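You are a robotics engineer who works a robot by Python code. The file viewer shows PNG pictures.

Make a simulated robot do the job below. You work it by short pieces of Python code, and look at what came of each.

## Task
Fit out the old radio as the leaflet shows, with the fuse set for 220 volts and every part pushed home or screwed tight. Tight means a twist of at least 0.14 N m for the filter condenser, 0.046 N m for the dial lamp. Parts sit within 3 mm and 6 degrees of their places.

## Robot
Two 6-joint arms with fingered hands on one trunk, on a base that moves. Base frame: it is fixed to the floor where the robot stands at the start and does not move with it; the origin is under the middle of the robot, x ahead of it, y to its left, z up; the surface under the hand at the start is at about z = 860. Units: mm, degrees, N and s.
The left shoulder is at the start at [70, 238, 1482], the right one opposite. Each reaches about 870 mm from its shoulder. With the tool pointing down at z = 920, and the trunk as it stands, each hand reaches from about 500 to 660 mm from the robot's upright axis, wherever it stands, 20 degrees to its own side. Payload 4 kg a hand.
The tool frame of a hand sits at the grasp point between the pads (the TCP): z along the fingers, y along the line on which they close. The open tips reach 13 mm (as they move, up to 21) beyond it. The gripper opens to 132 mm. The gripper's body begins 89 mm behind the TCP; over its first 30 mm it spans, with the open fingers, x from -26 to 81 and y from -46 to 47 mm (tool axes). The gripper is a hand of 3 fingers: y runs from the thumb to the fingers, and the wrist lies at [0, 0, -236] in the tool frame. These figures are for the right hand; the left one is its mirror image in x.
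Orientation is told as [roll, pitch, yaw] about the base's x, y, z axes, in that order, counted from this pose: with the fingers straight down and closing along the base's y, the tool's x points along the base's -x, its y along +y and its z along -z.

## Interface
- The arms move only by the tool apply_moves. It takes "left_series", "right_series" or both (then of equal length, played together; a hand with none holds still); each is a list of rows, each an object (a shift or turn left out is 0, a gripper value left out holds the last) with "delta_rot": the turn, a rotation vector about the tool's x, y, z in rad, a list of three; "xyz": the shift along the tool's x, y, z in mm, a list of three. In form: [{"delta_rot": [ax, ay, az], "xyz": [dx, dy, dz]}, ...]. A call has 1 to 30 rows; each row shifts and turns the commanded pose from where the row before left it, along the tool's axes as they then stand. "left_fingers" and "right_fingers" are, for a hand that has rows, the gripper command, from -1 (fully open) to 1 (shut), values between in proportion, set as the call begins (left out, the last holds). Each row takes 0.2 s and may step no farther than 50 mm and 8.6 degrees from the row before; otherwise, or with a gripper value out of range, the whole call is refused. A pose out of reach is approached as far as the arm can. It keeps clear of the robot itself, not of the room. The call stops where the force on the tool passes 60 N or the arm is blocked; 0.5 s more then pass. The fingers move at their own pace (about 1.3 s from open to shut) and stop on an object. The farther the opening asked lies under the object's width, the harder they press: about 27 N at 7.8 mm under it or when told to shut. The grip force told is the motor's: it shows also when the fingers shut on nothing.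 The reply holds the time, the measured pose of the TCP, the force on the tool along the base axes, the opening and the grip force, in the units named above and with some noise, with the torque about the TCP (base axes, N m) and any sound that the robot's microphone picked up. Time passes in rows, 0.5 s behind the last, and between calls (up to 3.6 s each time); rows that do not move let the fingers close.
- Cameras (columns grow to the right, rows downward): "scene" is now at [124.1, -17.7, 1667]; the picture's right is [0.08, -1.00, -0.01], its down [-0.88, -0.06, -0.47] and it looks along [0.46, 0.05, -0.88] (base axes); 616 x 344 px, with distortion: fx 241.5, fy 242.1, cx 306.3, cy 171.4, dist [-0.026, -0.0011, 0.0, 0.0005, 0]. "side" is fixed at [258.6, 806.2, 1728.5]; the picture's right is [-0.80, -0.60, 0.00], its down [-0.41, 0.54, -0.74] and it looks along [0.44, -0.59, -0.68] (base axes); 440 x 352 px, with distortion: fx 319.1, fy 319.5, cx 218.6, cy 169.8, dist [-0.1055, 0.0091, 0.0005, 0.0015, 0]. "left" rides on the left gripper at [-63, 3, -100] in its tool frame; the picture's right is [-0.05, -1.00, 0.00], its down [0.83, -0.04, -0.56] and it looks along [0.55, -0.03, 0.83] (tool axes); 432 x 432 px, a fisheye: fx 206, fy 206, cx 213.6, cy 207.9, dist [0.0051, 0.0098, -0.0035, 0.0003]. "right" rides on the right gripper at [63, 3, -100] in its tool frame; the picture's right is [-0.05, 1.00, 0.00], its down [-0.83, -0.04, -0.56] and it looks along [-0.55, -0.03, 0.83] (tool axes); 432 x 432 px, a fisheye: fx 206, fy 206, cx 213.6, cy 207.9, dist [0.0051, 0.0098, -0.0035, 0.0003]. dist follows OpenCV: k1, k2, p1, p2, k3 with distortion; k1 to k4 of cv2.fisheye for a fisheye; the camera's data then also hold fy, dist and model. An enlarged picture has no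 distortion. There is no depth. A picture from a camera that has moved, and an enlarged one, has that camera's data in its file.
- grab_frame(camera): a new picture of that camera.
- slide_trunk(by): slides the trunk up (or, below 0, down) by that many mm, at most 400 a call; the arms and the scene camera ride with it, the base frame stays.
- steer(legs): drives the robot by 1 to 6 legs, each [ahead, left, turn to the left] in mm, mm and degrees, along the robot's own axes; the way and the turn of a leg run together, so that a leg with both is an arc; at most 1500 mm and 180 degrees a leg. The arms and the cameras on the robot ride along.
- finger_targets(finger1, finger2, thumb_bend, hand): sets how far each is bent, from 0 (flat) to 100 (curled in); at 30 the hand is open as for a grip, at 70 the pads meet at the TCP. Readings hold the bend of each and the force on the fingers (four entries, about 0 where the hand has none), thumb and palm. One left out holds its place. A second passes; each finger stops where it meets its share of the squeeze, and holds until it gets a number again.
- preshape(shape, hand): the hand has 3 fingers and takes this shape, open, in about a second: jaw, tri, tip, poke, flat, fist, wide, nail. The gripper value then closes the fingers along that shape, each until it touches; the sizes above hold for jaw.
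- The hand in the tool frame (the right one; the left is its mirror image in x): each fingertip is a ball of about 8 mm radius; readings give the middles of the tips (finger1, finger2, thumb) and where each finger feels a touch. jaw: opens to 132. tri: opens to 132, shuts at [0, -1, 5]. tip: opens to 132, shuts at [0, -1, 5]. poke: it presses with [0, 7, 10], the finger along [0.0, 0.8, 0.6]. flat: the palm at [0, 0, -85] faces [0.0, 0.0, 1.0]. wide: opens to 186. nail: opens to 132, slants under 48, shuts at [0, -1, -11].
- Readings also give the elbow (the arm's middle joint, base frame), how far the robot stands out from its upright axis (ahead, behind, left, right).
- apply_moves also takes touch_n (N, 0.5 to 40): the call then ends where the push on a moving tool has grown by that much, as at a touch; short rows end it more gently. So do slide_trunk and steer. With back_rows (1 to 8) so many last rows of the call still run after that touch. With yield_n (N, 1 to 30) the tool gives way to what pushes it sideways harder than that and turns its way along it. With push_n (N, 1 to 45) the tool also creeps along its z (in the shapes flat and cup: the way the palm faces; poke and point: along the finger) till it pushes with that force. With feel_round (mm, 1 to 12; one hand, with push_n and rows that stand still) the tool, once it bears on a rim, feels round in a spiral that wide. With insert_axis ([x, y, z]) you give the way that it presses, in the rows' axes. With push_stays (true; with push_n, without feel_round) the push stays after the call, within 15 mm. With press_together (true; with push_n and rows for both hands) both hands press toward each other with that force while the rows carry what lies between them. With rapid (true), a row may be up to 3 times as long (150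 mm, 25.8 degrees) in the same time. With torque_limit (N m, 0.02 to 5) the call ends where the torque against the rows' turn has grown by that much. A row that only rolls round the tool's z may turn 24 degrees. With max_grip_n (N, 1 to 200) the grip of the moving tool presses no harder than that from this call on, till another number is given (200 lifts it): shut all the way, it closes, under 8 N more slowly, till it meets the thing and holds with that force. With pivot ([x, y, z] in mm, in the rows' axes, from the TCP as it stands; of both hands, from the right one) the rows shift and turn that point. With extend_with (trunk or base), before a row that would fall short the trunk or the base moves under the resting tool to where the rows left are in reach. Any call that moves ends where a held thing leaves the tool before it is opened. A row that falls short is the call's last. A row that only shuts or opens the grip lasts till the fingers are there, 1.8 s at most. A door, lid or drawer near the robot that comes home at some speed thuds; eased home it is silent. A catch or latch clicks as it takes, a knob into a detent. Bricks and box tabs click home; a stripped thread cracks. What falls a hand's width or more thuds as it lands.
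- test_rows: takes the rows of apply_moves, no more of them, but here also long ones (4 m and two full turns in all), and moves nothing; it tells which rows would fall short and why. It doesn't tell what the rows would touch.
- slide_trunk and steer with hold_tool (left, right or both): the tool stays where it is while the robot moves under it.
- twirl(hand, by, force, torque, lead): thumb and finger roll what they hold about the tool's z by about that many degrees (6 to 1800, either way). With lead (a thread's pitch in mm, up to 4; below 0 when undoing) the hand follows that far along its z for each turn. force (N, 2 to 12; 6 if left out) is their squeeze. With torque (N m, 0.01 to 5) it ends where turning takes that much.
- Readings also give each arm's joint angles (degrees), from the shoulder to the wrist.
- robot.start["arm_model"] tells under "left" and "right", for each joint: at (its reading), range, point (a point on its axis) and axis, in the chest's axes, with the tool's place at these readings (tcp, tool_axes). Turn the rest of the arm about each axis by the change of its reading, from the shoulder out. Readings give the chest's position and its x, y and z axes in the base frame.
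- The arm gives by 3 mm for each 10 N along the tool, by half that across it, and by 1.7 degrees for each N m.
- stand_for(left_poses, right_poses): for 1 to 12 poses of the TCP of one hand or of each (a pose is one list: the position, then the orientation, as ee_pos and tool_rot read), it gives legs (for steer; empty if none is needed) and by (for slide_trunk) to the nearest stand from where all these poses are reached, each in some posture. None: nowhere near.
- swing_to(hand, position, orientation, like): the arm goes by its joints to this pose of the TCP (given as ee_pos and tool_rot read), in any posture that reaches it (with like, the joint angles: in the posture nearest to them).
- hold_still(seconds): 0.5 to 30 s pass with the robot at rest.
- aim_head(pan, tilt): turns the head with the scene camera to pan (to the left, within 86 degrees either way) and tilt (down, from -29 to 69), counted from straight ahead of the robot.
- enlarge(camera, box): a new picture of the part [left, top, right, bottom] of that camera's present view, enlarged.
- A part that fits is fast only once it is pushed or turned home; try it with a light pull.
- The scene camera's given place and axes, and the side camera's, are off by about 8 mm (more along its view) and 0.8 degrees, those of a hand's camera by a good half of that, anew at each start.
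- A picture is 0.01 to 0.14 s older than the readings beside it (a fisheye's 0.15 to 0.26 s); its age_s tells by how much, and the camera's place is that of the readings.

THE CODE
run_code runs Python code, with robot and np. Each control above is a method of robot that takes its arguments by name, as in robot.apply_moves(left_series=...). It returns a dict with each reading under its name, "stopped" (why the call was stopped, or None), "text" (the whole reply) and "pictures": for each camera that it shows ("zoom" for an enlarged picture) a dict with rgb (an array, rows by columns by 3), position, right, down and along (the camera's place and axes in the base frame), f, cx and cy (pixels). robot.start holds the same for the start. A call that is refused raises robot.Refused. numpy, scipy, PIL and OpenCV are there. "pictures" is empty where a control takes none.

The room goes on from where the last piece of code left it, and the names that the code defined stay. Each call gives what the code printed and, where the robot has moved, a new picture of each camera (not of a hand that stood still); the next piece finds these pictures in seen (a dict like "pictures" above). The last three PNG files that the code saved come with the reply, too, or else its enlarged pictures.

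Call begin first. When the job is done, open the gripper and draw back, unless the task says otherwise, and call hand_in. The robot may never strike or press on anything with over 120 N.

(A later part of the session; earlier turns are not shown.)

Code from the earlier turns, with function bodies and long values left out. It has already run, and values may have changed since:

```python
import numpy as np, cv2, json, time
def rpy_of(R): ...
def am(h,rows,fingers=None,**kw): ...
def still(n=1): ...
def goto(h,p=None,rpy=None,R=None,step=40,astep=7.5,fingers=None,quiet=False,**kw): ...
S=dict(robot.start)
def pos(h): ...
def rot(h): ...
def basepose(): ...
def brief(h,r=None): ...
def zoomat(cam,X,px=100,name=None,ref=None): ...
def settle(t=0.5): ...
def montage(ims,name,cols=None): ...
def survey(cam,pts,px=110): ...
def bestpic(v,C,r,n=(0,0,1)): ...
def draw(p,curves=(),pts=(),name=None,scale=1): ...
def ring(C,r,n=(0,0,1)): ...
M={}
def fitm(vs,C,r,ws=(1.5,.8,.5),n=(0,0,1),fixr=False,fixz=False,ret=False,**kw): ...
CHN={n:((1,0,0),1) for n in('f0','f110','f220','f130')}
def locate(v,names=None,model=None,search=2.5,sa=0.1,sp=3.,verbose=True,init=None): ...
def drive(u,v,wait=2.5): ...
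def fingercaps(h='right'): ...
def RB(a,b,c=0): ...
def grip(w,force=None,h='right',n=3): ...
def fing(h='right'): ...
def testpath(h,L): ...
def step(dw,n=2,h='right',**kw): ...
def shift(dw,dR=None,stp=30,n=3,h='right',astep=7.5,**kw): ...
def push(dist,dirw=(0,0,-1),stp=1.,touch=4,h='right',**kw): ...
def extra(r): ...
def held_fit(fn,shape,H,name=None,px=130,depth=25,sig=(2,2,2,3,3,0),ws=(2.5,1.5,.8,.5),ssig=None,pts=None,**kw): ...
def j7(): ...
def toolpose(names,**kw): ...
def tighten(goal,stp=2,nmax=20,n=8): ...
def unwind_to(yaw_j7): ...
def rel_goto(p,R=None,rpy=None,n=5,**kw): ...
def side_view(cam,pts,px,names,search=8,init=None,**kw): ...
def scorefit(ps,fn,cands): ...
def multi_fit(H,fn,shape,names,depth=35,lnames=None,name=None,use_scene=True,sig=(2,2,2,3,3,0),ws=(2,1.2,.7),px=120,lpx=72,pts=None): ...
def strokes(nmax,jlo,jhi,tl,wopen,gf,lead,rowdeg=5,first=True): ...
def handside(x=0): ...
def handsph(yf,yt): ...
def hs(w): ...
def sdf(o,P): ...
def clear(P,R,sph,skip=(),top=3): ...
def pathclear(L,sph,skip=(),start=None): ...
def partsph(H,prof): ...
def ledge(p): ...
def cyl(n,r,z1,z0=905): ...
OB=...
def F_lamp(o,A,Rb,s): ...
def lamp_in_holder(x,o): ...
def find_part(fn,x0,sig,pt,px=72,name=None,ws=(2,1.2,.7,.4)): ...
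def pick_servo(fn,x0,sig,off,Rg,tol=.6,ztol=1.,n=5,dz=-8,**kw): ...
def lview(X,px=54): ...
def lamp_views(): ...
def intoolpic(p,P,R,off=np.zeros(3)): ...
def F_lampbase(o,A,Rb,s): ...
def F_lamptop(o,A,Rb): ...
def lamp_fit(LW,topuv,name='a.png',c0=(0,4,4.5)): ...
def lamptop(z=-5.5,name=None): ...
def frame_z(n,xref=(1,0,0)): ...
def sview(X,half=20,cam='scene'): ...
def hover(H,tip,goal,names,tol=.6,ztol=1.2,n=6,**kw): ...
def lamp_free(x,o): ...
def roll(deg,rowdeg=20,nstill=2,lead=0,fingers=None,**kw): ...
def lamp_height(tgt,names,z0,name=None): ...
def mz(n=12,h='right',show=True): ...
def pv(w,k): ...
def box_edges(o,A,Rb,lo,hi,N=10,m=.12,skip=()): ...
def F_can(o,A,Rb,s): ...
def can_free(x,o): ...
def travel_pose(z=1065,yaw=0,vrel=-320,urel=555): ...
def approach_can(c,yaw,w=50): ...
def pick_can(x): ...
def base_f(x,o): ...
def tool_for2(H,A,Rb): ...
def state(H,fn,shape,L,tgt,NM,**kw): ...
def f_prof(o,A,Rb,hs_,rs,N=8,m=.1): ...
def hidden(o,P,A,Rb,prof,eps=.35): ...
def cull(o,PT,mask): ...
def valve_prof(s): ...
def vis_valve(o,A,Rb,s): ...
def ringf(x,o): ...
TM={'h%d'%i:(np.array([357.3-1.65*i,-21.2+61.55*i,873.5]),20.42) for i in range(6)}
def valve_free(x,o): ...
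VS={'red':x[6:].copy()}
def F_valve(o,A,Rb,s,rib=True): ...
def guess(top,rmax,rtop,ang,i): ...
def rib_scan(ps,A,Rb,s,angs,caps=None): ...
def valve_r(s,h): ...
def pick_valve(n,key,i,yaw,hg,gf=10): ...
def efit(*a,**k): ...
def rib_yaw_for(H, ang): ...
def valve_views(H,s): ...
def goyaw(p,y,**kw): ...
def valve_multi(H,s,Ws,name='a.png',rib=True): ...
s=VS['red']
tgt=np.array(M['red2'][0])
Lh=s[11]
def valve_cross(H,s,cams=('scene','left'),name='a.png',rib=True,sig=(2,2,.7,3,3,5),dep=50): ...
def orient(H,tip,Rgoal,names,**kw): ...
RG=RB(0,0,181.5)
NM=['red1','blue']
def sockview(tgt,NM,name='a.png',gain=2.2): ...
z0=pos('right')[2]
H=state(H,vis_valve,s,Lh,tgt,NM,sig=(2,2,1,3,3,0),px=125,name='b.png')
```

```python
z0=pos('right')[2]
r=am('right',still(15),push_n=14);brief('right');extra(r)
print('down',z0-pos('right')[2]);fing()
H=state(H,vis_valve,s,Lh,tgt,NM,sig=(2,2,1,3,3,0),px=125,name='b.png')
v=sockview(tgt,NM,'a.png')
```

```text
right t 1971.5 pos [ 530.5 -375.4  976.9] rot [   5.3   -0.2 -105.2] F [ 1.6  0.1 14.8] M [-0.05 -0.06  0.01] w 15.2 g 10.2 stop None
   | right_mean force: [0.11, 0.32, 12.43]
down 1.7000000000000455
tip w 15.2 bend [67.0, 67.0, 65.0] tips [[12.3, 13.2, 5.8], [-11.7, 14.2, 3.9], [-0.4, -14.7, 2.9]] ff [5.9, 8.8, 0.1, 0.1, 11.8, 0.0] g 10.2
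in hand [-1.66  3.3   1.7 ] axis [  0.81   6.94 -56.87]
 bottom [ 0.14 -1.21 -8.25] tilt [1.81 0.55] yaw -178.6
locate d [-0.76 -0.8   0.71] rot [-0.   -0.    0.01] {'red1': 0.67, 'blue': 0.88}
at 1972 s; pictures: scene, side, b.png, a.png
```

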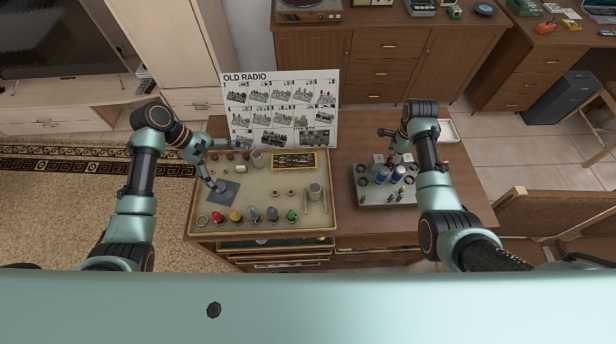

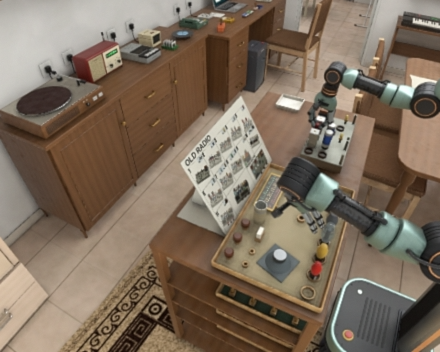

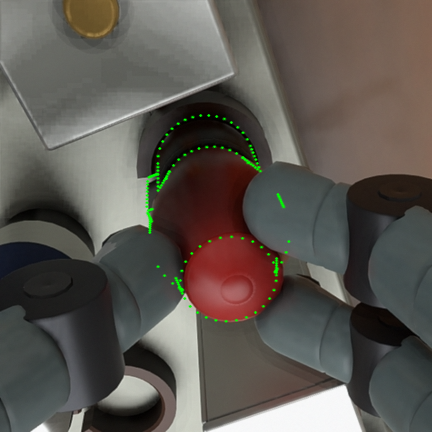

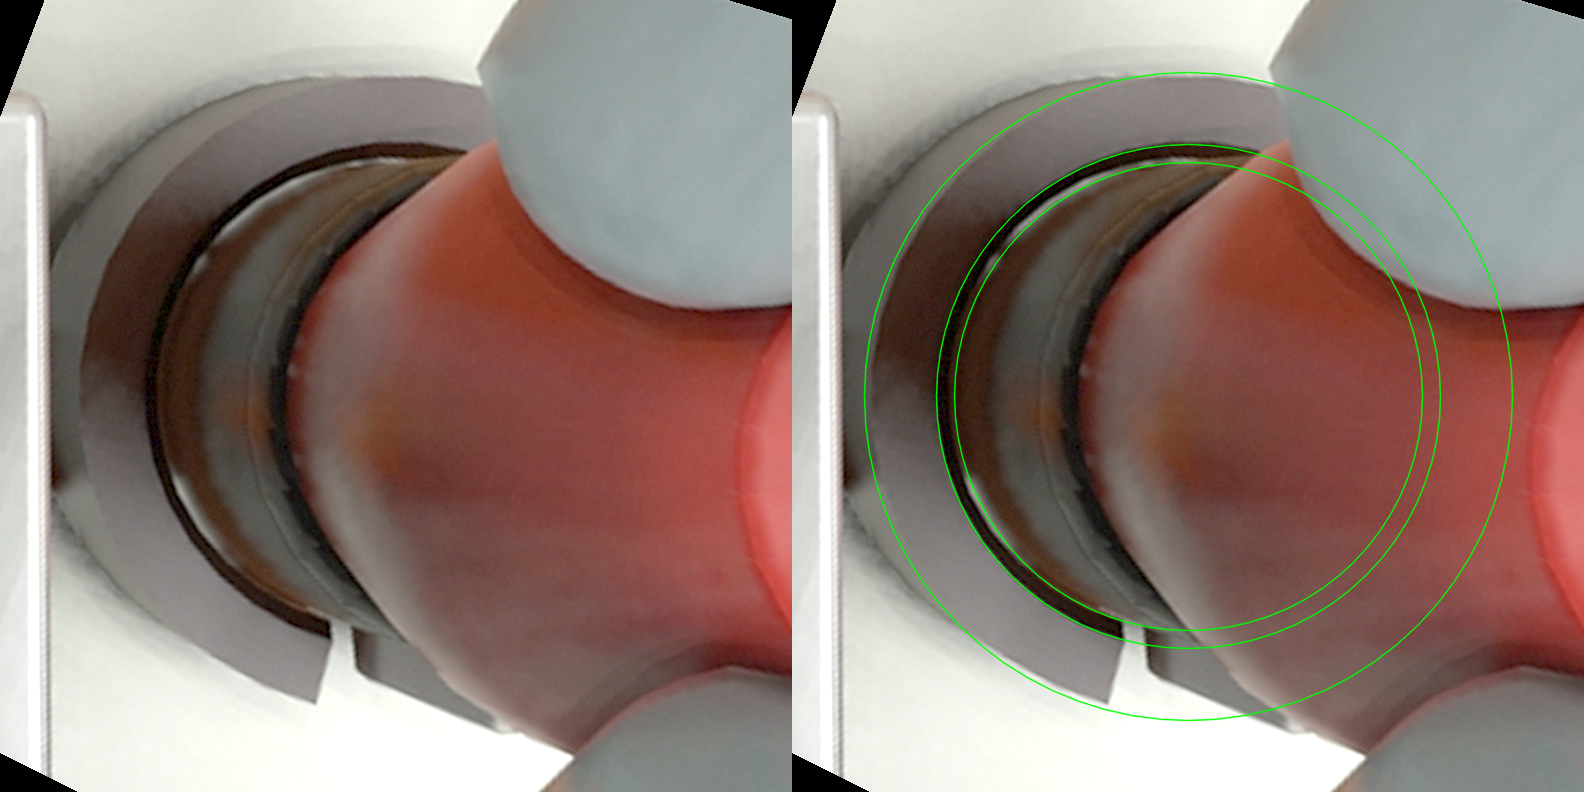

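```python
brief('right')
shift([-2.0,-.3,2.5],stp=1,n=4);brief('right');print(S.get('right_mean force'))
def valve_world(tgt,s,x0,name='a.png',NM=NM,sn=('red1','blue','black'),ln=('red1','blue'),cams=('right','scene','left'),sig=(1.5,1.5,4,2,2,5)):
    top=np.array(x0[:3]);ps=[]
    if 'right' in cams:
        v=survey('right',[M[n][0] for n in NM],90);v.append(zoomat('right',top+[0,0,-25],125,ref=v[0]));locate(v,NM);ps.append(v[-1])
    if 'scene' in cams:
        v=survey('scene',[M[n][0] for n in sn],50);v.append(zoomat('scene',top+[0,0,-35],55,ref=v[0]));locate(v,list(sn),search=4,init=[.4,-1.4,1.5],sp=15,sa=.05);ps.append(v[-1])
    if 'left' in cams:
        v=survey('left',[M[n][0] for n in ln],54);v.append(zoomat('left',top+[0,0,-25],54,ref=v[0]));locate(v,list(ln),search=6,init=[-1.5,.7,1.5],sp=8,sa=.05);ps.append(v[-1])
    x=efit(ps,lambda x,o:vis_valve(o,x[:3],RB(*x[3:6]),s),x0,sig,ws=(2,1.2,.7,.5),caps=fingercaps(),name=name,po=.3)
    Rb=RB(*x[3:6]);print('bottom',(x[:3]-Rb[:,2]*s[11]-tgt).round(2),'tilt',(Rb[:2,2]*57.3).round(2));return x,ps
x,ps=valve_world(tgt,s,list(tgt+[0,0,Lh-5.5])+[0,0,181.5])
```

```text
right t 1971.5 pos [ 530.5 -375.4  976.9] rot [   5.3   -0.2 -105.2] F [ 1.6  0.1 14.8] M [-0.05 -0.06  0.01] w 15.2 g 10.2 stop None
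right t 1973.2 pos [ 528.7 -375.8  977.5] rot [   5.2   -0.1 -105.2] F [1.3 0.3 9.6] M [-0.03 -0.09 -0.02] w 15.2 g 9.8 stop None
[1.19, 0.45, 9.41]
locate d [-1.14 -0.91  0.17] rot [-0.   -0.    0.05] {'red1': 0.73, 'blue': 0.94}
locate d [-0.61 -0.71  2.55] rot [-0.07  0.    0.11] {'red1': 0.88, 'blue': 0.9, 'black': 0.46}
locate d [-2.03  1.29  0.82] rot [0.   0.02 0.  ] {'red1': 0.83, 'blue': 0.92}
efit [ 529.51 -377.23  980.17   -0.87    1.27  183.32]
bottom [-0.82 -0.44 -5.14] tilt [1.27 0.87]
at 1973 s; pictures: scene, side, a.png
```

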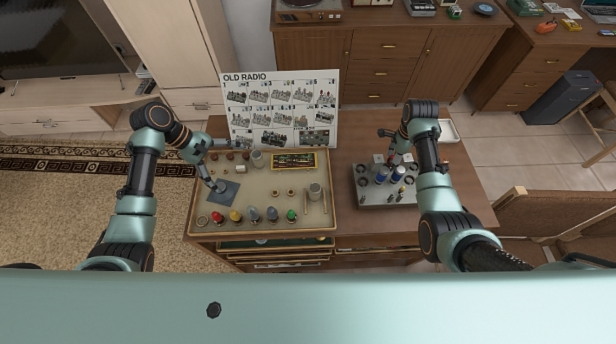

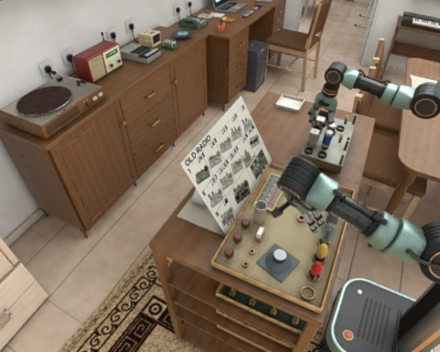

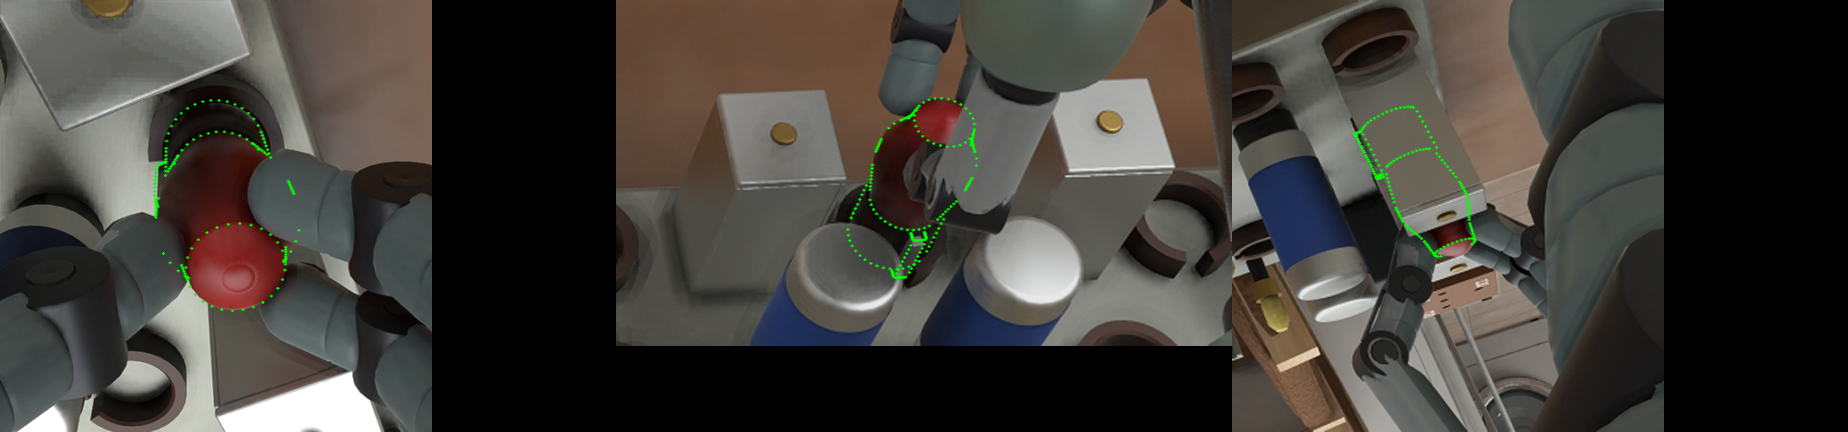

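```python
def mF(n=6,h='right'):
    am(h,still(n));return np.array(S[h+'_mean force'])
shift([-.5,-.5,2.8],stp=1,n=2);print(mF(),pos('right'))
x,ps=valve_world(tgt,s,x,cams=('right','scene'),sig=(1.5,1.5,2,2,2,5))
```

```text
[1.08 0.29 5.46] [ 527.82 -375.53  977.7 ]
locate d [-1.04 -0.71 -1.23] rot [-0.01 -0.01  0.02] {'red1': 0.69, 'blue': 0.88}
locate d [-0.29 -0.92  2.07] rot [-0.08  0.    0.12] {'red1': 0.85, 'blue': 0.9, 'black': 0.5}
efit [ 528.1  -377.61  979.48   -0.67   -0.32  185.27]
bottom [-0.3  -0.59 -5.84] tilt [-0.32  0.67]
at 1976 s; pictures: scene, side, a.png
```

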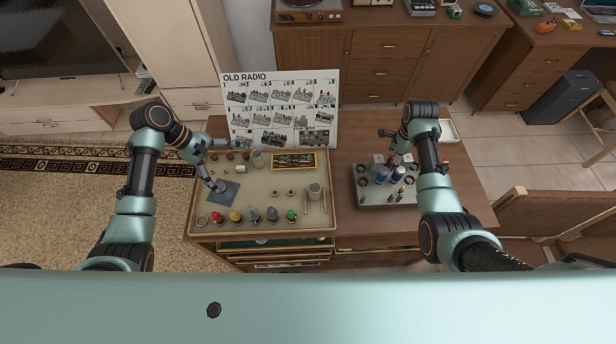

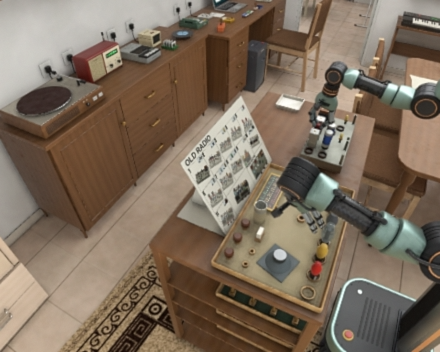

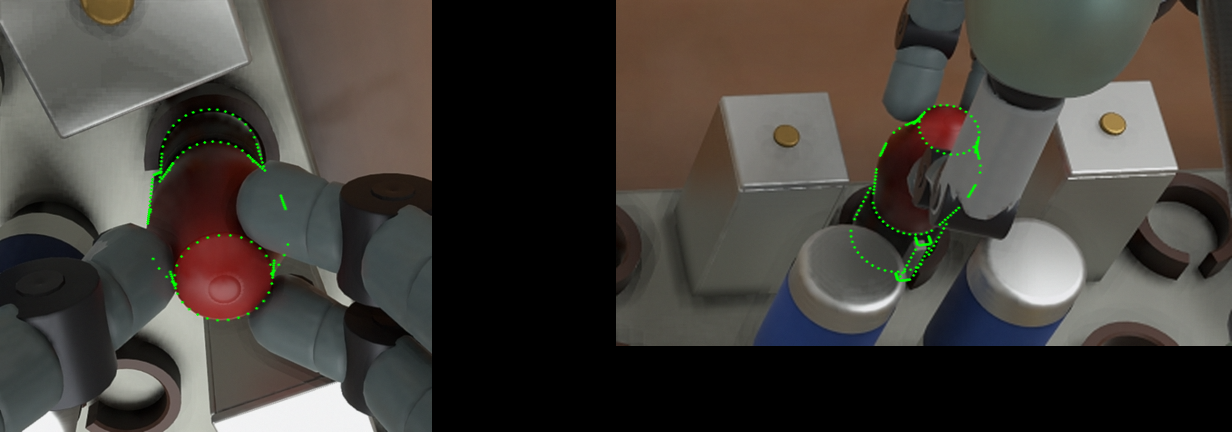

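```python
def press_steps(n,stp=2.,fmax=22,dirw=(0,0,-1),lat=(0,0,0)):
    dirw=np.array(dirw,float)
    for i in range(n):
        r=am('right',[{'xyz':(rot('right').T@(dirw*stp+lat)/2).tolist()}]*2+still(4));F=np.array(S['right_mean force']);print(i,pos('right').round(1),F.round(1),'w',S['right_width'],S['right_finger forces'][:5]);
        t=[l for l in r['text'].split('\n') if 'heard' in l or 'sound' in l]
        if t: print(t)
        if r['stopped'] or -F@dirw>fmax or t: return r
press_steps(8,2.,19,lat=np.array([-.25,0,0]))
x,ps=valve_world(tgt,s,x,cams=('right','scene'),sig=(1.5,1.5,3,2,2,5))
```

```text
0 [ 527.9 -375.5  977.6] [1.1 0.7 8.9] w 15.1 [6.7, 7.0, 0.0, 0.1, 8.2]
1 [ 527.1 -375.2  977.6] [ 1.1  0.7 11.9] w 16.7 [6.4, 8.6, 0.0, 0.1, 10.4]
2 [ 528.3 -375.5  977.1] [ 1.2  0.7 14.6] w 16.9 [6.9, 9.1, 0.0, 0.0, 11.1]
3 [ 526.9 -376.7  973.7] [ 1.   0.2 11.8] w 16.9 [6.7, 8.2, 0.0, 0.1, 10.7]
['heard: snap']
locate d [-1.5  -1.03  1.8 ] rot [-0.   -0.    0.04] {'red1': 0.71, 'blue': 0.92}
locate d [-0.6  -0.7   3.02] rot [-0.06  0.    0.08] {'red1': 0.88, 'blue': 0.92, 'black': 0.33}
efit [ 529.04 -378.18  975.72   -0.32    0.36  185.98]
bottom [-0.19 -0.73 -9.61] tilt [0.36 0.32]
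at 1981 s; pictures: scene, right, side, a.png
```

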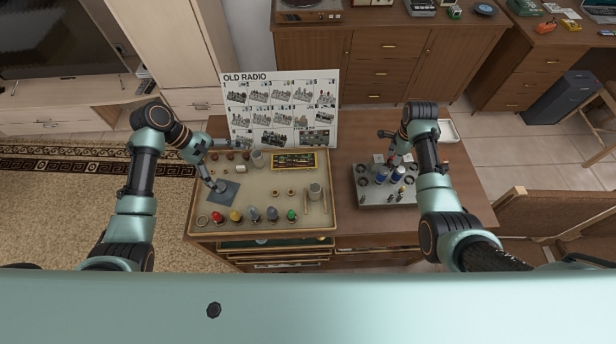

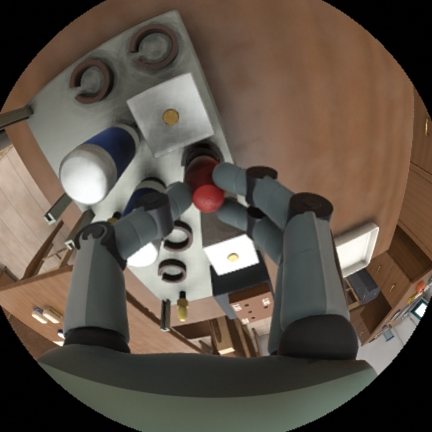

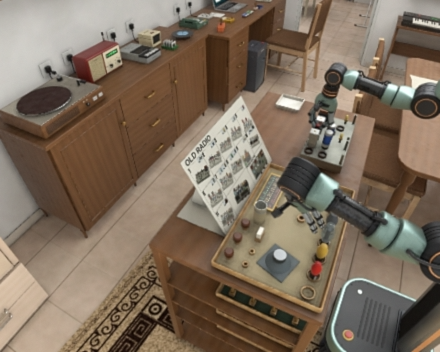

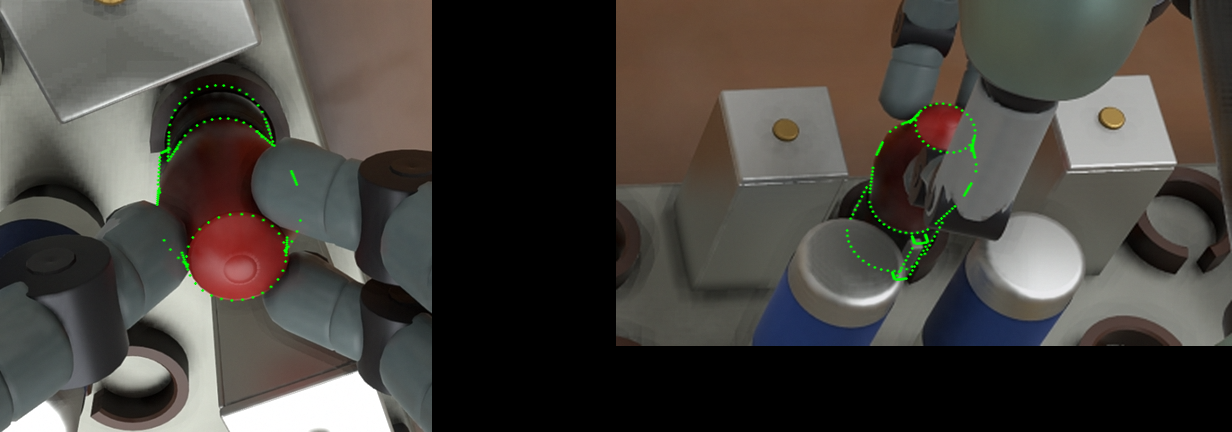

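```python
press_steps(3,2.,16.5)
x,ps=valve_world(tgt,s,x,cams=('right','scene','left'),sig=(1.5,1.5,3,2,2,5))
def unload(target=0,stp=1.5,nmax=14,dirw=(0,0,1)):
    dirw=np.array(dirw,float)
    F=mF(4)
    for i in range(nmax):
        f=F@dirw
        if f<target+.7: break
        r=step(dirw*min(max((f-target)*.4,.7),4),n=4);F=np.array(S['right_mean force']);print(' unload',pos('right').round(1),F.round(1));extra2(r)
def extra2(r):
    t=[l for l in r['text'].split('\n') if 'heard' in l or 'stopped' in l]
    if t: print(t)
unload(-3.)
x,ps=valve_world(tgt,s,x,cams=('right','scene'),sig=(1.5,1.5,3,2,2,5),name='b.png')
```

```text
0 [ 526.9 -376.8  973.5] [ 0.1 -0.2 14.2] w 17.0 [7.1, 8.3, 0.0, 0.0, 11.3]
1 [ 527.2 -375.8  973. ] [-0.3  0.  17.7] w 17.9 [8.2, 8.7, 0.0, 0.1, 12.5]
locate d [-0.37  0.   -0.08] rot [ 0.   -0.    0.03] {'red1': 0.65, 'blue': 0.9}
locate d [-0.57 -0.63  3.1 ] rot [-0.06  0.01  0.07] {'red1': 0.9, 'blue': 0.88, 'black': 0.42}
locate d [-1.52  2.47  2.06] rot [0.   0.02 0.  ] {'red1': 0.88, 'blue': 0.92}
efit [ 528.43 -378.02  976.49   -0.36    0.36  183.16]
bottom [-0.8  -0.62 -8.84] tilt [0.36 0.36]
 unload [ 526.9 -375.8  973.3] [ 0.4 -0.4 11. ]
 unload [ 526.3 -376.4  973.2] [1.1 0.3 5.8]
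 unload [ 526.9 -375.7  975.1] [1.7 1.2 1. ]
 unload [ 524.6 -377.7  975. ] [ 2.   0.9 -1.3]
 unload [ 526.7 -375.8  976.7] [ 1.4 -0.8 -2.3]
locate d [-0.59 -0.88  0.49] rot [ 0.   -0.02  0.06] {'red1': 0.69, 'blue': 0.94}
locate d [-0.08 -1.08  1.79] rot [-0.09  0.01  0.14] {'red1': 0.88, 'blue': 0.9, 'black': 0.67}
efit [ 527.7  -378.23  975.96   -0.26   -0.53  183.33]
bottom [-0.46 -0.72 -9.37] tilt [-0.53  0.26]
at 1990 s; pictures: scene, right, side, a.png, b.png
```

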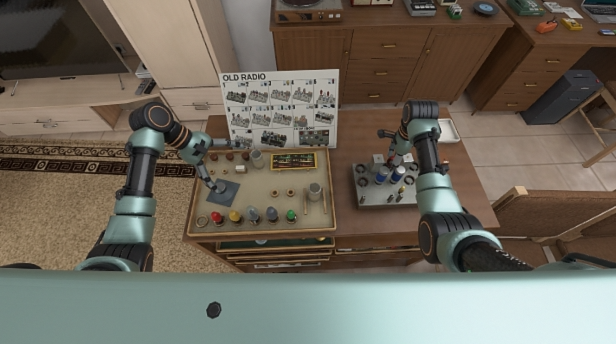

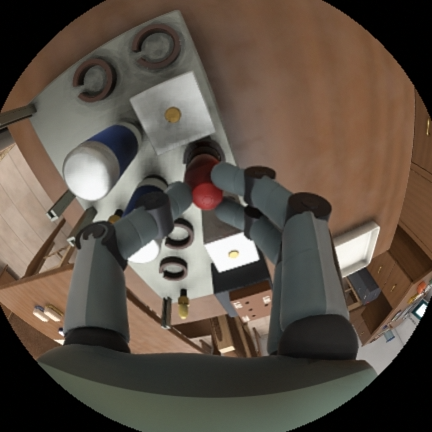

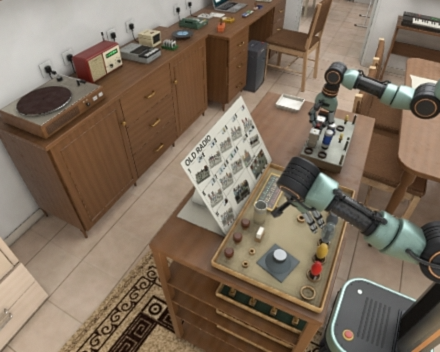

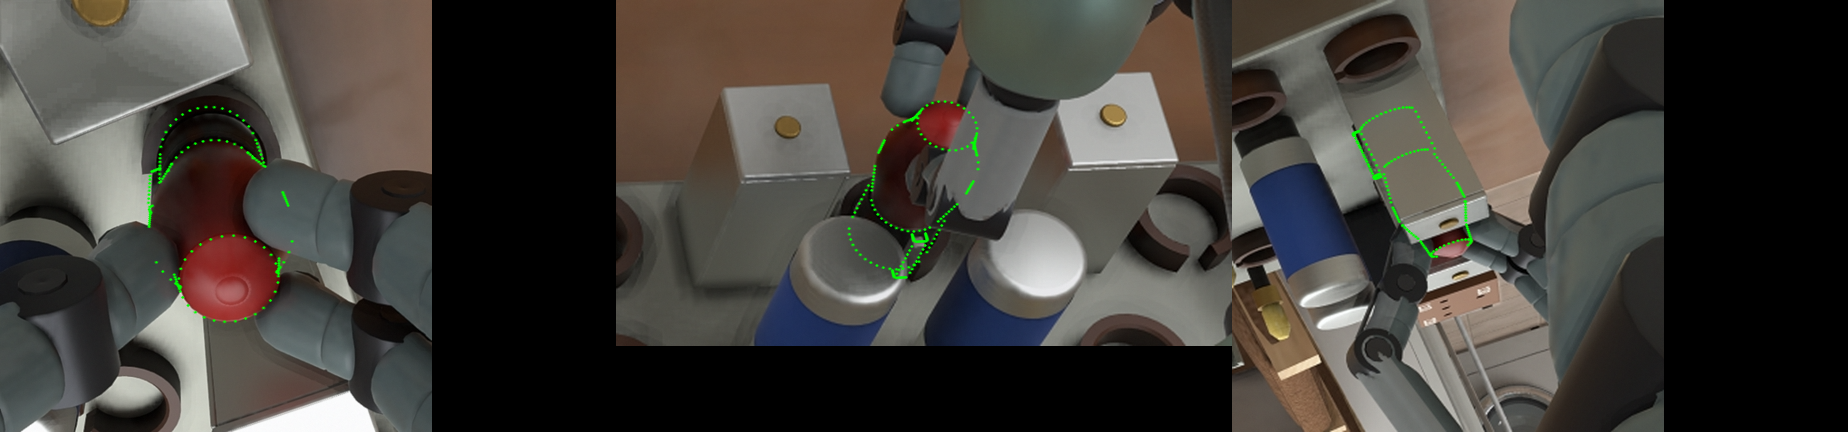

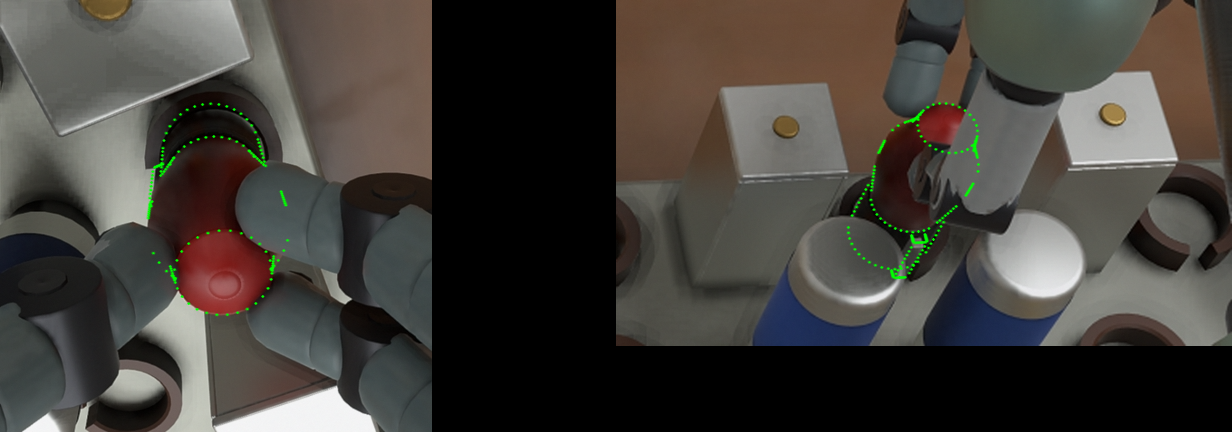

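```python
print(clear(pos('right')+[-.6,-.9,.5],rot('right'),hs(29)))
grip(28,n=6);brief('right');fing()
r=shift([0,0,70],stp=8,n=3,touch_n=4);brief('right');extra(r)
x,ps=valve_world(tgt,s,x,cams=('right','scene'),sig=(1.5,1.5,3,2,2,5),name='b.png')
OB['v_red2']=('cyl',tgt[0],tgt[1],15,905,961);OB['vn_red2']=('cyl',tgt[0],tgt[1],10.5,905,976)
```

```text
[('condB', 3.2), ('coilB', 8.1), ('condA', 11.3)]
right t 1992.1 pos [ 526.5 -375.6  977.2] rot [   4.9   -0.3 -105.4] F [ 0.5 -0.1 -0.3] M [-0.01 -0.02 -0.02] w 26.1 g 0.0 stop None
tip w 26.1 bend [62.0, 62.0, 62.0] tips [[11.4, 22.0, 5.9], [-11.4, 22.5, 5.0], [0.4, -23.6, 4.4]] ff [0.0, 0.0, 0.0, 0.0, 0.0, 0.1] g 0.0
right t 1995.7 pos [ 526.8 -376.8 1046.3] rot [   4.9   -0.3 -105.4] F [-0.2 -0.5  0.4] M [ 0.    0.02 -0.01] w 26.1 g 0.2 stop None
   | right_mean force: [-0.05, 0.25, 0.05]
locate d [-0.49 -0.95 -1.52] rot [-0.01 -0.    0.06] {'red1': 0.79, 'blue': 0.92}
locate d [ 0.1  -1.11  1.3 ] rot [-0.1   0.01  0.16] {'red1': 0.85, 'blue': 0.92, 'black': 0.83}
efit [ 527.54 -377.81  976.6    -0.22   -0.72  182.62]
bottom [-0.39 -0.24 -8.73] tilt [-0.72  0.22]
at 1996 s; pictures: scene, right, side, b.png
```

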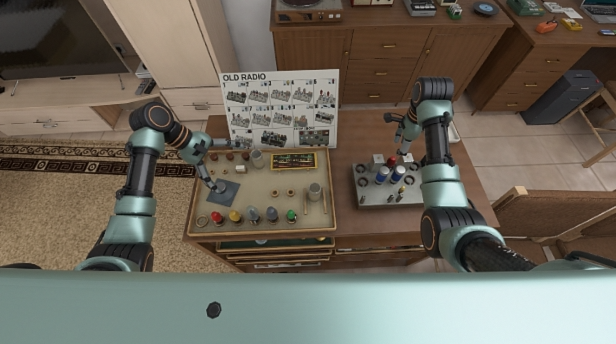

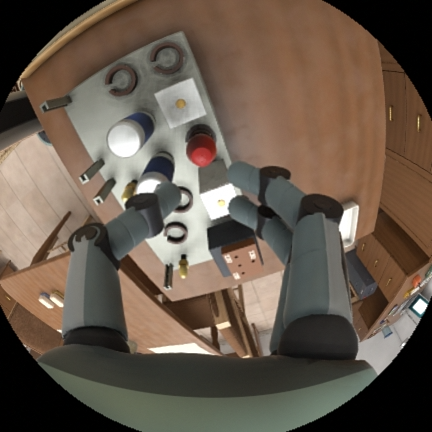

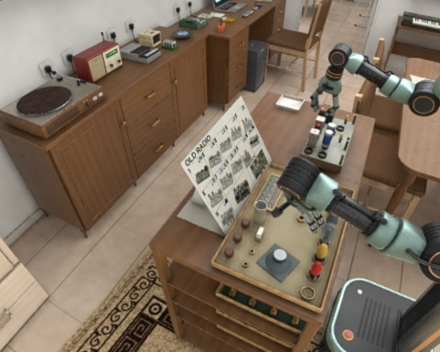

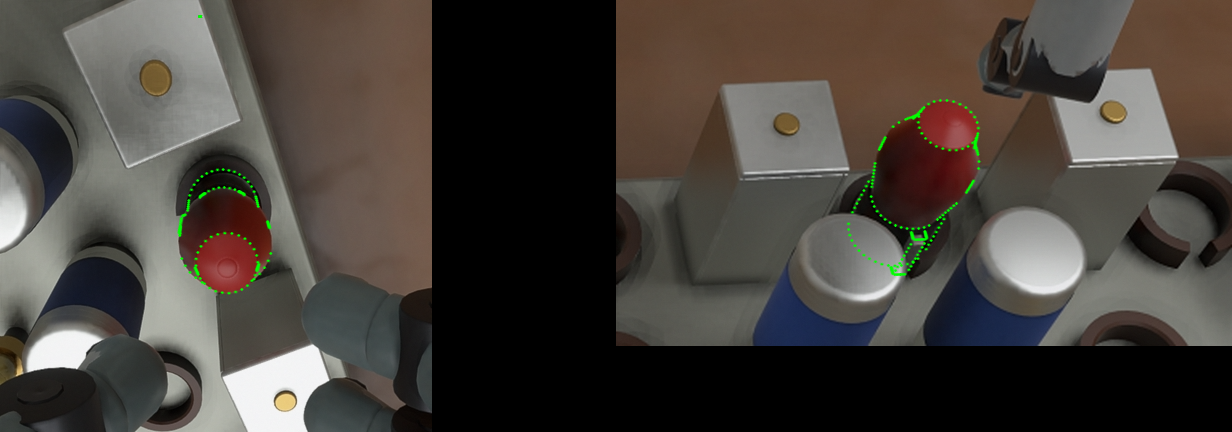

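```python
def nubview():
    v=survey('right',[M['red1'][0],M['blue'][0],M['black'][0],M['green'][0],[527.4,-327.3,975],[530.1,-428.3,975]],80);locate(v,['red1','blue','black','green']);return v
VV=[nubview()]
goto('right',[500,-360,1060],[0,0,-60],quiet=True);settle(1.);VV.append(nubview())
goto('right',[510,-380,1060],[0,0,0],quiet=True);settle(1.);VV.append(nubview())
for n,c in (('nubA',[527.4,-327.3,975.5]),('nubB',[530.1,-428.3,975.5])):
    f=fitm(VV,c,4.1,ws=(1.2,.7,.4),ch=(1,0,-1),pol=-1,thr=1.5);print(n,f)
    globals()[n+'_f']=f
im=[draw(bestpic(v,nubA_f[0],5),[ring(nubA_f[0],nubA_f[1])]) for v in VV];montage(im,'a.png',3)
t1=np.array(M['red1'][0])
for y in range(-255,81,15): print(y,clear(t1+[0,0,58],[0,0,y],hs(18),top=1),clear(t1+[0,0,58],[0,0,y],hs(29),top=1))
print(CHN)
```

```text
locate d [-0.42 -1.04 -1.64] rot [0.03 0.01 0.11] {'red1': 0.75, 'blue': 0.9, 'black': 0.69, 'green': 0.88}
locate d [-0.94 -2.11 -0.4 ] rot [0.01 0.   0.03] {'red1': 0.85, 'blue': 0.77, 'black': 0.21}
locate d [ 0.64 -0.79 -0.48] rot [ 0.01 -0.01  0.02] {'red1': 0.77, 'blue': 0.85, 'black': 0.96, 'green': 0.92}
nubA (array([ 527.48, -327.28,  974.72]), 3.84, 3, 0.98)
nubB (array([ 530.16, -428.27,  975.55]), 3.58, 3, 0.98)
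-255 [('coilA', 8.3)] [('coilA', 8.7)]
-240 [('coilA', 2.1)] [('coilA', 1.1)]
-225 [('coilA', -1.5)] [('coilA', -4.4)]
-210 [('coilA', -3.0)] [('coilA', -6.2)]
-195 [('coilA', -3.0)] [('coilA', -6.4)]
-180 [('coilA', -1.8)] [('coilA', -5.4)]
-165 [('coilA', -2.9)] [('coilA', -6.3)]
-150 [('coilA', -3.1)] [('coilA', -6.3)]
-135 [('coilA', -2.0)] [('coilA', -5.0)]
-120 [('coilA', 1.1)] [('coilA', -0.5)]
-105 [('coilA', 6.9)] [('coilA', 7.2)]
-90 [('coilA', 13.1)] [('coilA', 13.9)]
-75 [('coilA', 18.2)] [('coilA', 20.2)]
-60 [('coilA', 14.6)] [('coilA', 13.3)]
-45 [('coilA', 9.8)] [('coilA', 6.7)]
-30 [('coilA', 6.3)] [('coilA', 2.1)]
-15 [('coilA', 4.1)] [('coilA', -0.3)]
0 [('coilA', 3.3)] [('coilA', -1.3)]
15 [('coilA', 3.8)] [('coilA', -0.6)]
30 [('coilA', 5.8)] [('coilA', 1.5)]
45 [('coilA', 9.0)] [('coilA', 5.5)]
60 [('coilA', 13.5)] [('coilA', 11.9)]
75 [('coilA', 19.1)] [('coilA', 18.7)]
{'f0': ((1, 0, 0), 1), 'f110': ((1, 0, 0), 1), 'f220': ((1, 0, 0), 1), 'f130': ((1, 0, 0), 1), 'lampA': ((1, 0, -1), -1), 'lampB': ((1, 0, -1), -1), 'coilA': ((0, 0.5, 0.5), -1), 'coilB': ((0, 0.5, 0.5), -1)}
at 2002 s; pictures: scene, right, side, a.png
```

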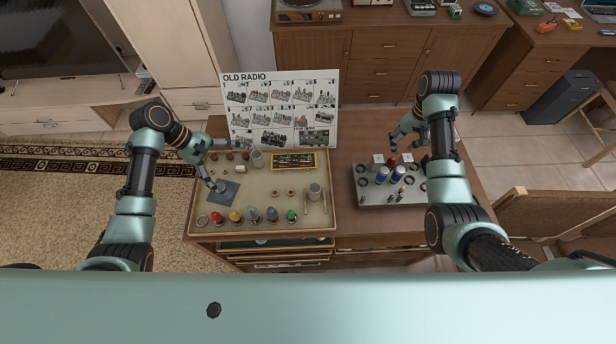

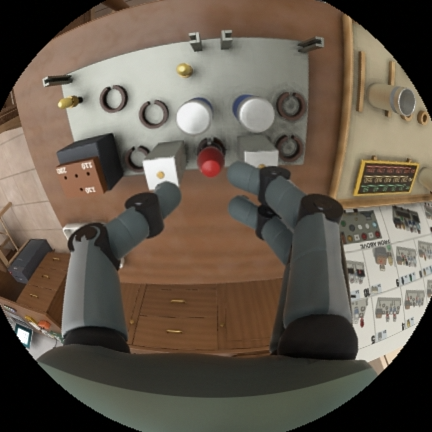

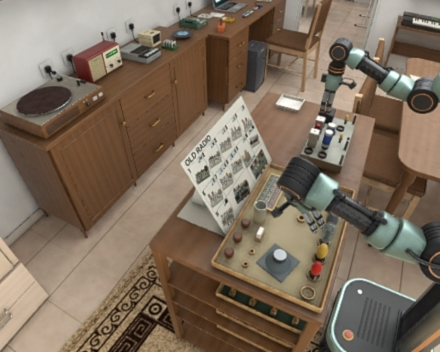

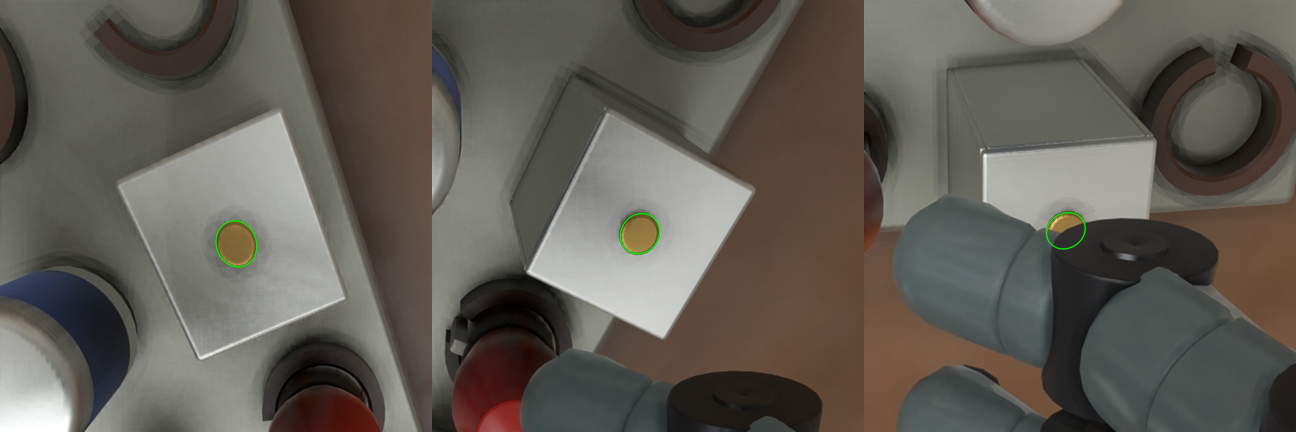

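```python
M['nubA']=(np.array([527.45,-327.28,975.0]),3.75);M['nubB']=(np.array([530.16,-428.27,975.3]),3.7);CHN['nubA']=CHN['nubB']=((1,0,-1),-1)
b=basepose();goyaw([b[0]+555,b[1]-320,1070],-142);brief('right')
drive(-150,515)
v=survey('right',[TM[n][0] for n in ('h3','h4','h5')],90);locate(v,['h3','h4','h5'],model=TM,search=5)
H=pick_valve('r2','red',4,-142,9.0)
```

```text
right t 2006.6 pos [ 509.7 -380.8 1068.8] rot [   0.3    0.1 -142. ] F [-0.5  0.3 -0.1] M [-0.02 -0.01  0.  ] w 26.1 g 0.1 stop None
base [-157.25  512.57    0.6 ]
locate d [-1.65  0.32 -2.15] rot [0.   0.03 0.02] {'h3': 0.69, 'h4': 0.79, 'h5': 1.0}
every row is in reach [('t_vn3', 7.1), ('t_v3', 9.1), ('rimF', 43.3)] yo 2.4303737831416266 w 31.88582026062786
right t 2017.5 pos [351.  226.7 959. ] rot [   0.1    0.  -142.1] F [-0.6  0.2  0.1] M [0.01 0.02 0.01] w 29.4 g 0.2 stop None
   | right_mean force: [0.08, -0.06, 0.05]
efit [352.15 225.66 934.72   0.     0.   119.39]
 pick err [-0.49 -0.58 -0.02] [ 0.3  0.  -0. ]
efit [351.29 225.97 935.99   0.     0.   119.39]
 pick err [-0.94 -1.46  0.16] [0.2 0.1 0.1]
efit [351.43 225.26 937.19   0.     0.   119.39]
 pick err [-0.76 -0.52  0.78] [0.2 0.2 0.1]
efit [351.42 225.35 937.1    0.     0.   119.39]
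 pick err [-0.78 -0.54  0.69] [0.2 0.2 0.1]
efit [350.12 225.48 935.51   0.     0.   119.39]
 pick err [ 0.49  0.12 -0.43] [-0.3  0.   0. ]
right t 2027.3 pos [349.7 226.4 930.8] rot [  -0.2    0.2 -142.1] F [-0.1  0.4  0.1] M [-0.04 -0.04  0.03] w 15.7 g 10.3 stop None
tip w 15.7 bend [65.0, 65.0, 65.0] tips [[12.9, 15.5, 4.8], [-11.1, 16.2, 4.6], [0.0, -15.3, 3.6]] ff [4.7, 4.4, 0.0, 0.0, 8.4, 0.1] g 10.3
right t 2029.2 pos [349.9 225.3 946.4] rot [  -0.3    0.2 -142.1] F [ 0.3 -0.3 -0.6] M [ 0.    0.   -0.01] w 15.7 g 9.6 stop None
   | right_mean force: [0.06, -0.16, -0.76]
efit [-0.91  0.87  1.   -0.06 -2.28  0.  ]
in hand [-0.43  3.48 -2.87] axis [ -0.17   2.   -57.26]
at 2029 s; pictures: scene, right, left, side, b.png, a.png
```

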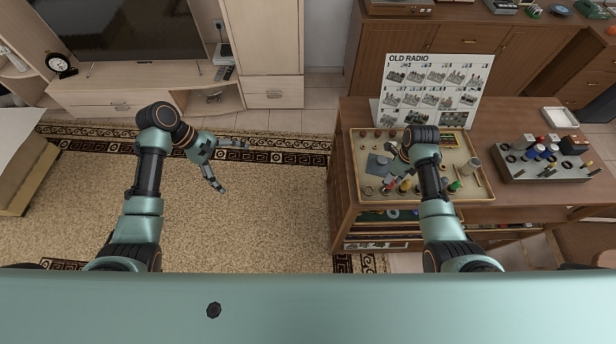

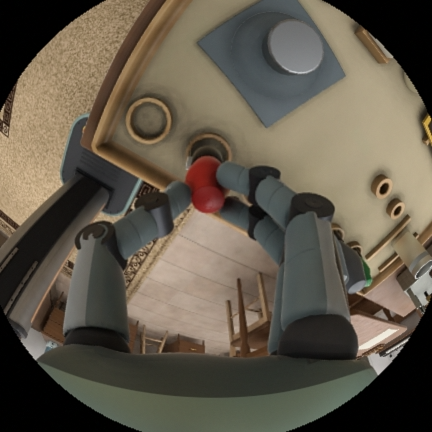

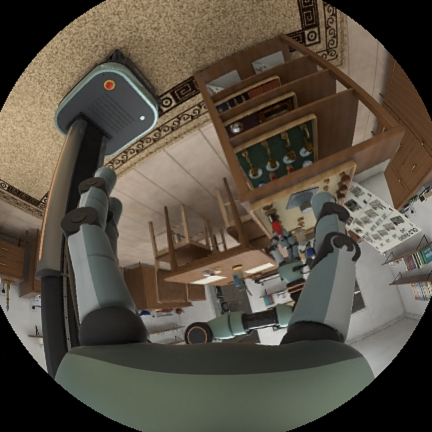

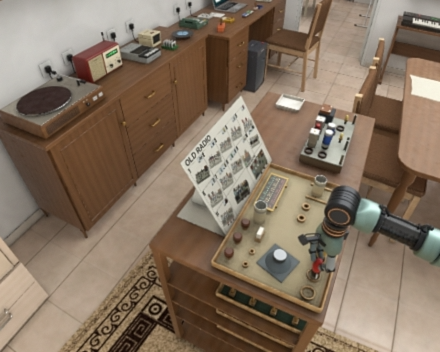

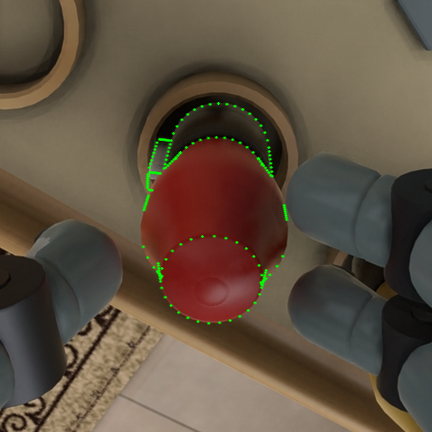

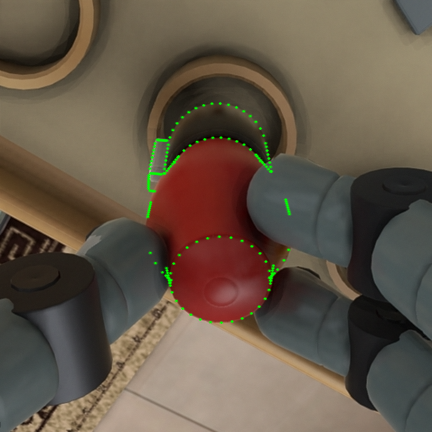

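```python
def valve_sph(H,s): return partsph(H,[(-h,valve_r(s,h)+.3 if h<s[4] else 15) for h in np.arange(10,s[11]-12,6)]+[(-s[11]+13,16)])
def yaw_of(R):
    y=rpy_of(R)[2];return (y+260)%360-260
def carry_valve(H,s,zb=1000,vrel=-320):
    P0,Rg=tool_for2(H,[0,0,zb+s[11]],RB(0,0,181.5));b=basepose();p=pos('right')
    sph=np.vstack([hs(20),valve_sph(H,s)]);q1=np.r_[p[:2],min(P0[2],p[2]+110)];q2=np.array([b[0]+555,b[1]+vrel,P0[2]])
    L=[(q1,rot('right')),(q2,rot('right'))];t=testpath('right',L);c=pathclear(L,sph,skip=['tray','table']);print(t,c,rpy_of(Rg))
    assert 'every' in t and c[0][1]>3
    for q,Q in L: goto('right',q,R=Q,step=20,quiet=True)
    goyaw(q2,yaw_of(Rg));goto('right',q2,R=Rg,quiet=True);brief('right');fing()
s=VS['red'];Lh=s[11]
carry_valve(H,s)
drive(-45,-63)
tgt=np.array(M['red1'][0]);NM=['red1','blue']
H=held_fit(vis_valve,s,H,sig=(2,2,.5,3,3,0),px=125)
P,Rg=tool_for2(H,tgt+[0,0,80+Lh],RG);P2,_=tool_for2(H,tgt+[0,0,-11+Lh],RG)
sph=np.vstack([hs(20),valve_sph(H,s)]);L=[(P,Rg),(P2,Rg)]
t=testpath('right',L);print(t,pathclear(L,sph,skip=['s_red1','chassis']))
if 'every' in t:
    rel_goto(P,Rg,stp=15)
    H=valve_cross(H,s,cams=('scene',),name='b.png')
```

```text
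every row is in reach [('t_vn3', 14.1), ('t_v3', 20.8), ('rimF', 28.1)] [  2.    -0.17 -79.92]
right t 2034.6 pos [ 396.6  192.8 1067.4] rot [  2.    0.  -80.2] F [-0.3  0.3 -1.3] M [-0.03  0.   -0.04] w 15.5 g 9.7 stop None
tip w 15.5 bend [66.0, 66.0, 65.0] tips [[11.7, 14.8, 4.3], [-11.7, 14.6, 5.4], [0.0, -15.3, 3.6]] ff [4.9, 3.3, 0.0, 0.1, 8.4, 0.1] g 9.7
base [-51.82 -73.29  -0.2 ]
efit [-0.2  -0.55  0.35 -0.55  0.35  0.  ]
in hand [-0.63  2.93 -2.52] axis [ -0.66   1.57 -57.27]
every row is in reach [('condB', 14.6), ('coilA', 16.7), ('condA', 19.0)]
right t 2044.5 pos [ 521.5 -276.  1062.2] rot [  1.6  -0.5 -79.8] F [ 0.3  0.7 -0.3] M [ 0.03 -0.01  0.  ] w 15.3 g 10.3 stop None
   | right_mean force: [0.0, 0.08, -0.33]
rib scan -4.0 110
efit [ 0.07  0.25 -0.09  0.15 -0.47 -3.69]
in hand [-0.56  3.18 -2.62] axis [ -0.59   2.06 -57.26] bottom [ 0.15  0.69 66.66]
at 2045 s; pictures: scene, right, left, side, b.png
```

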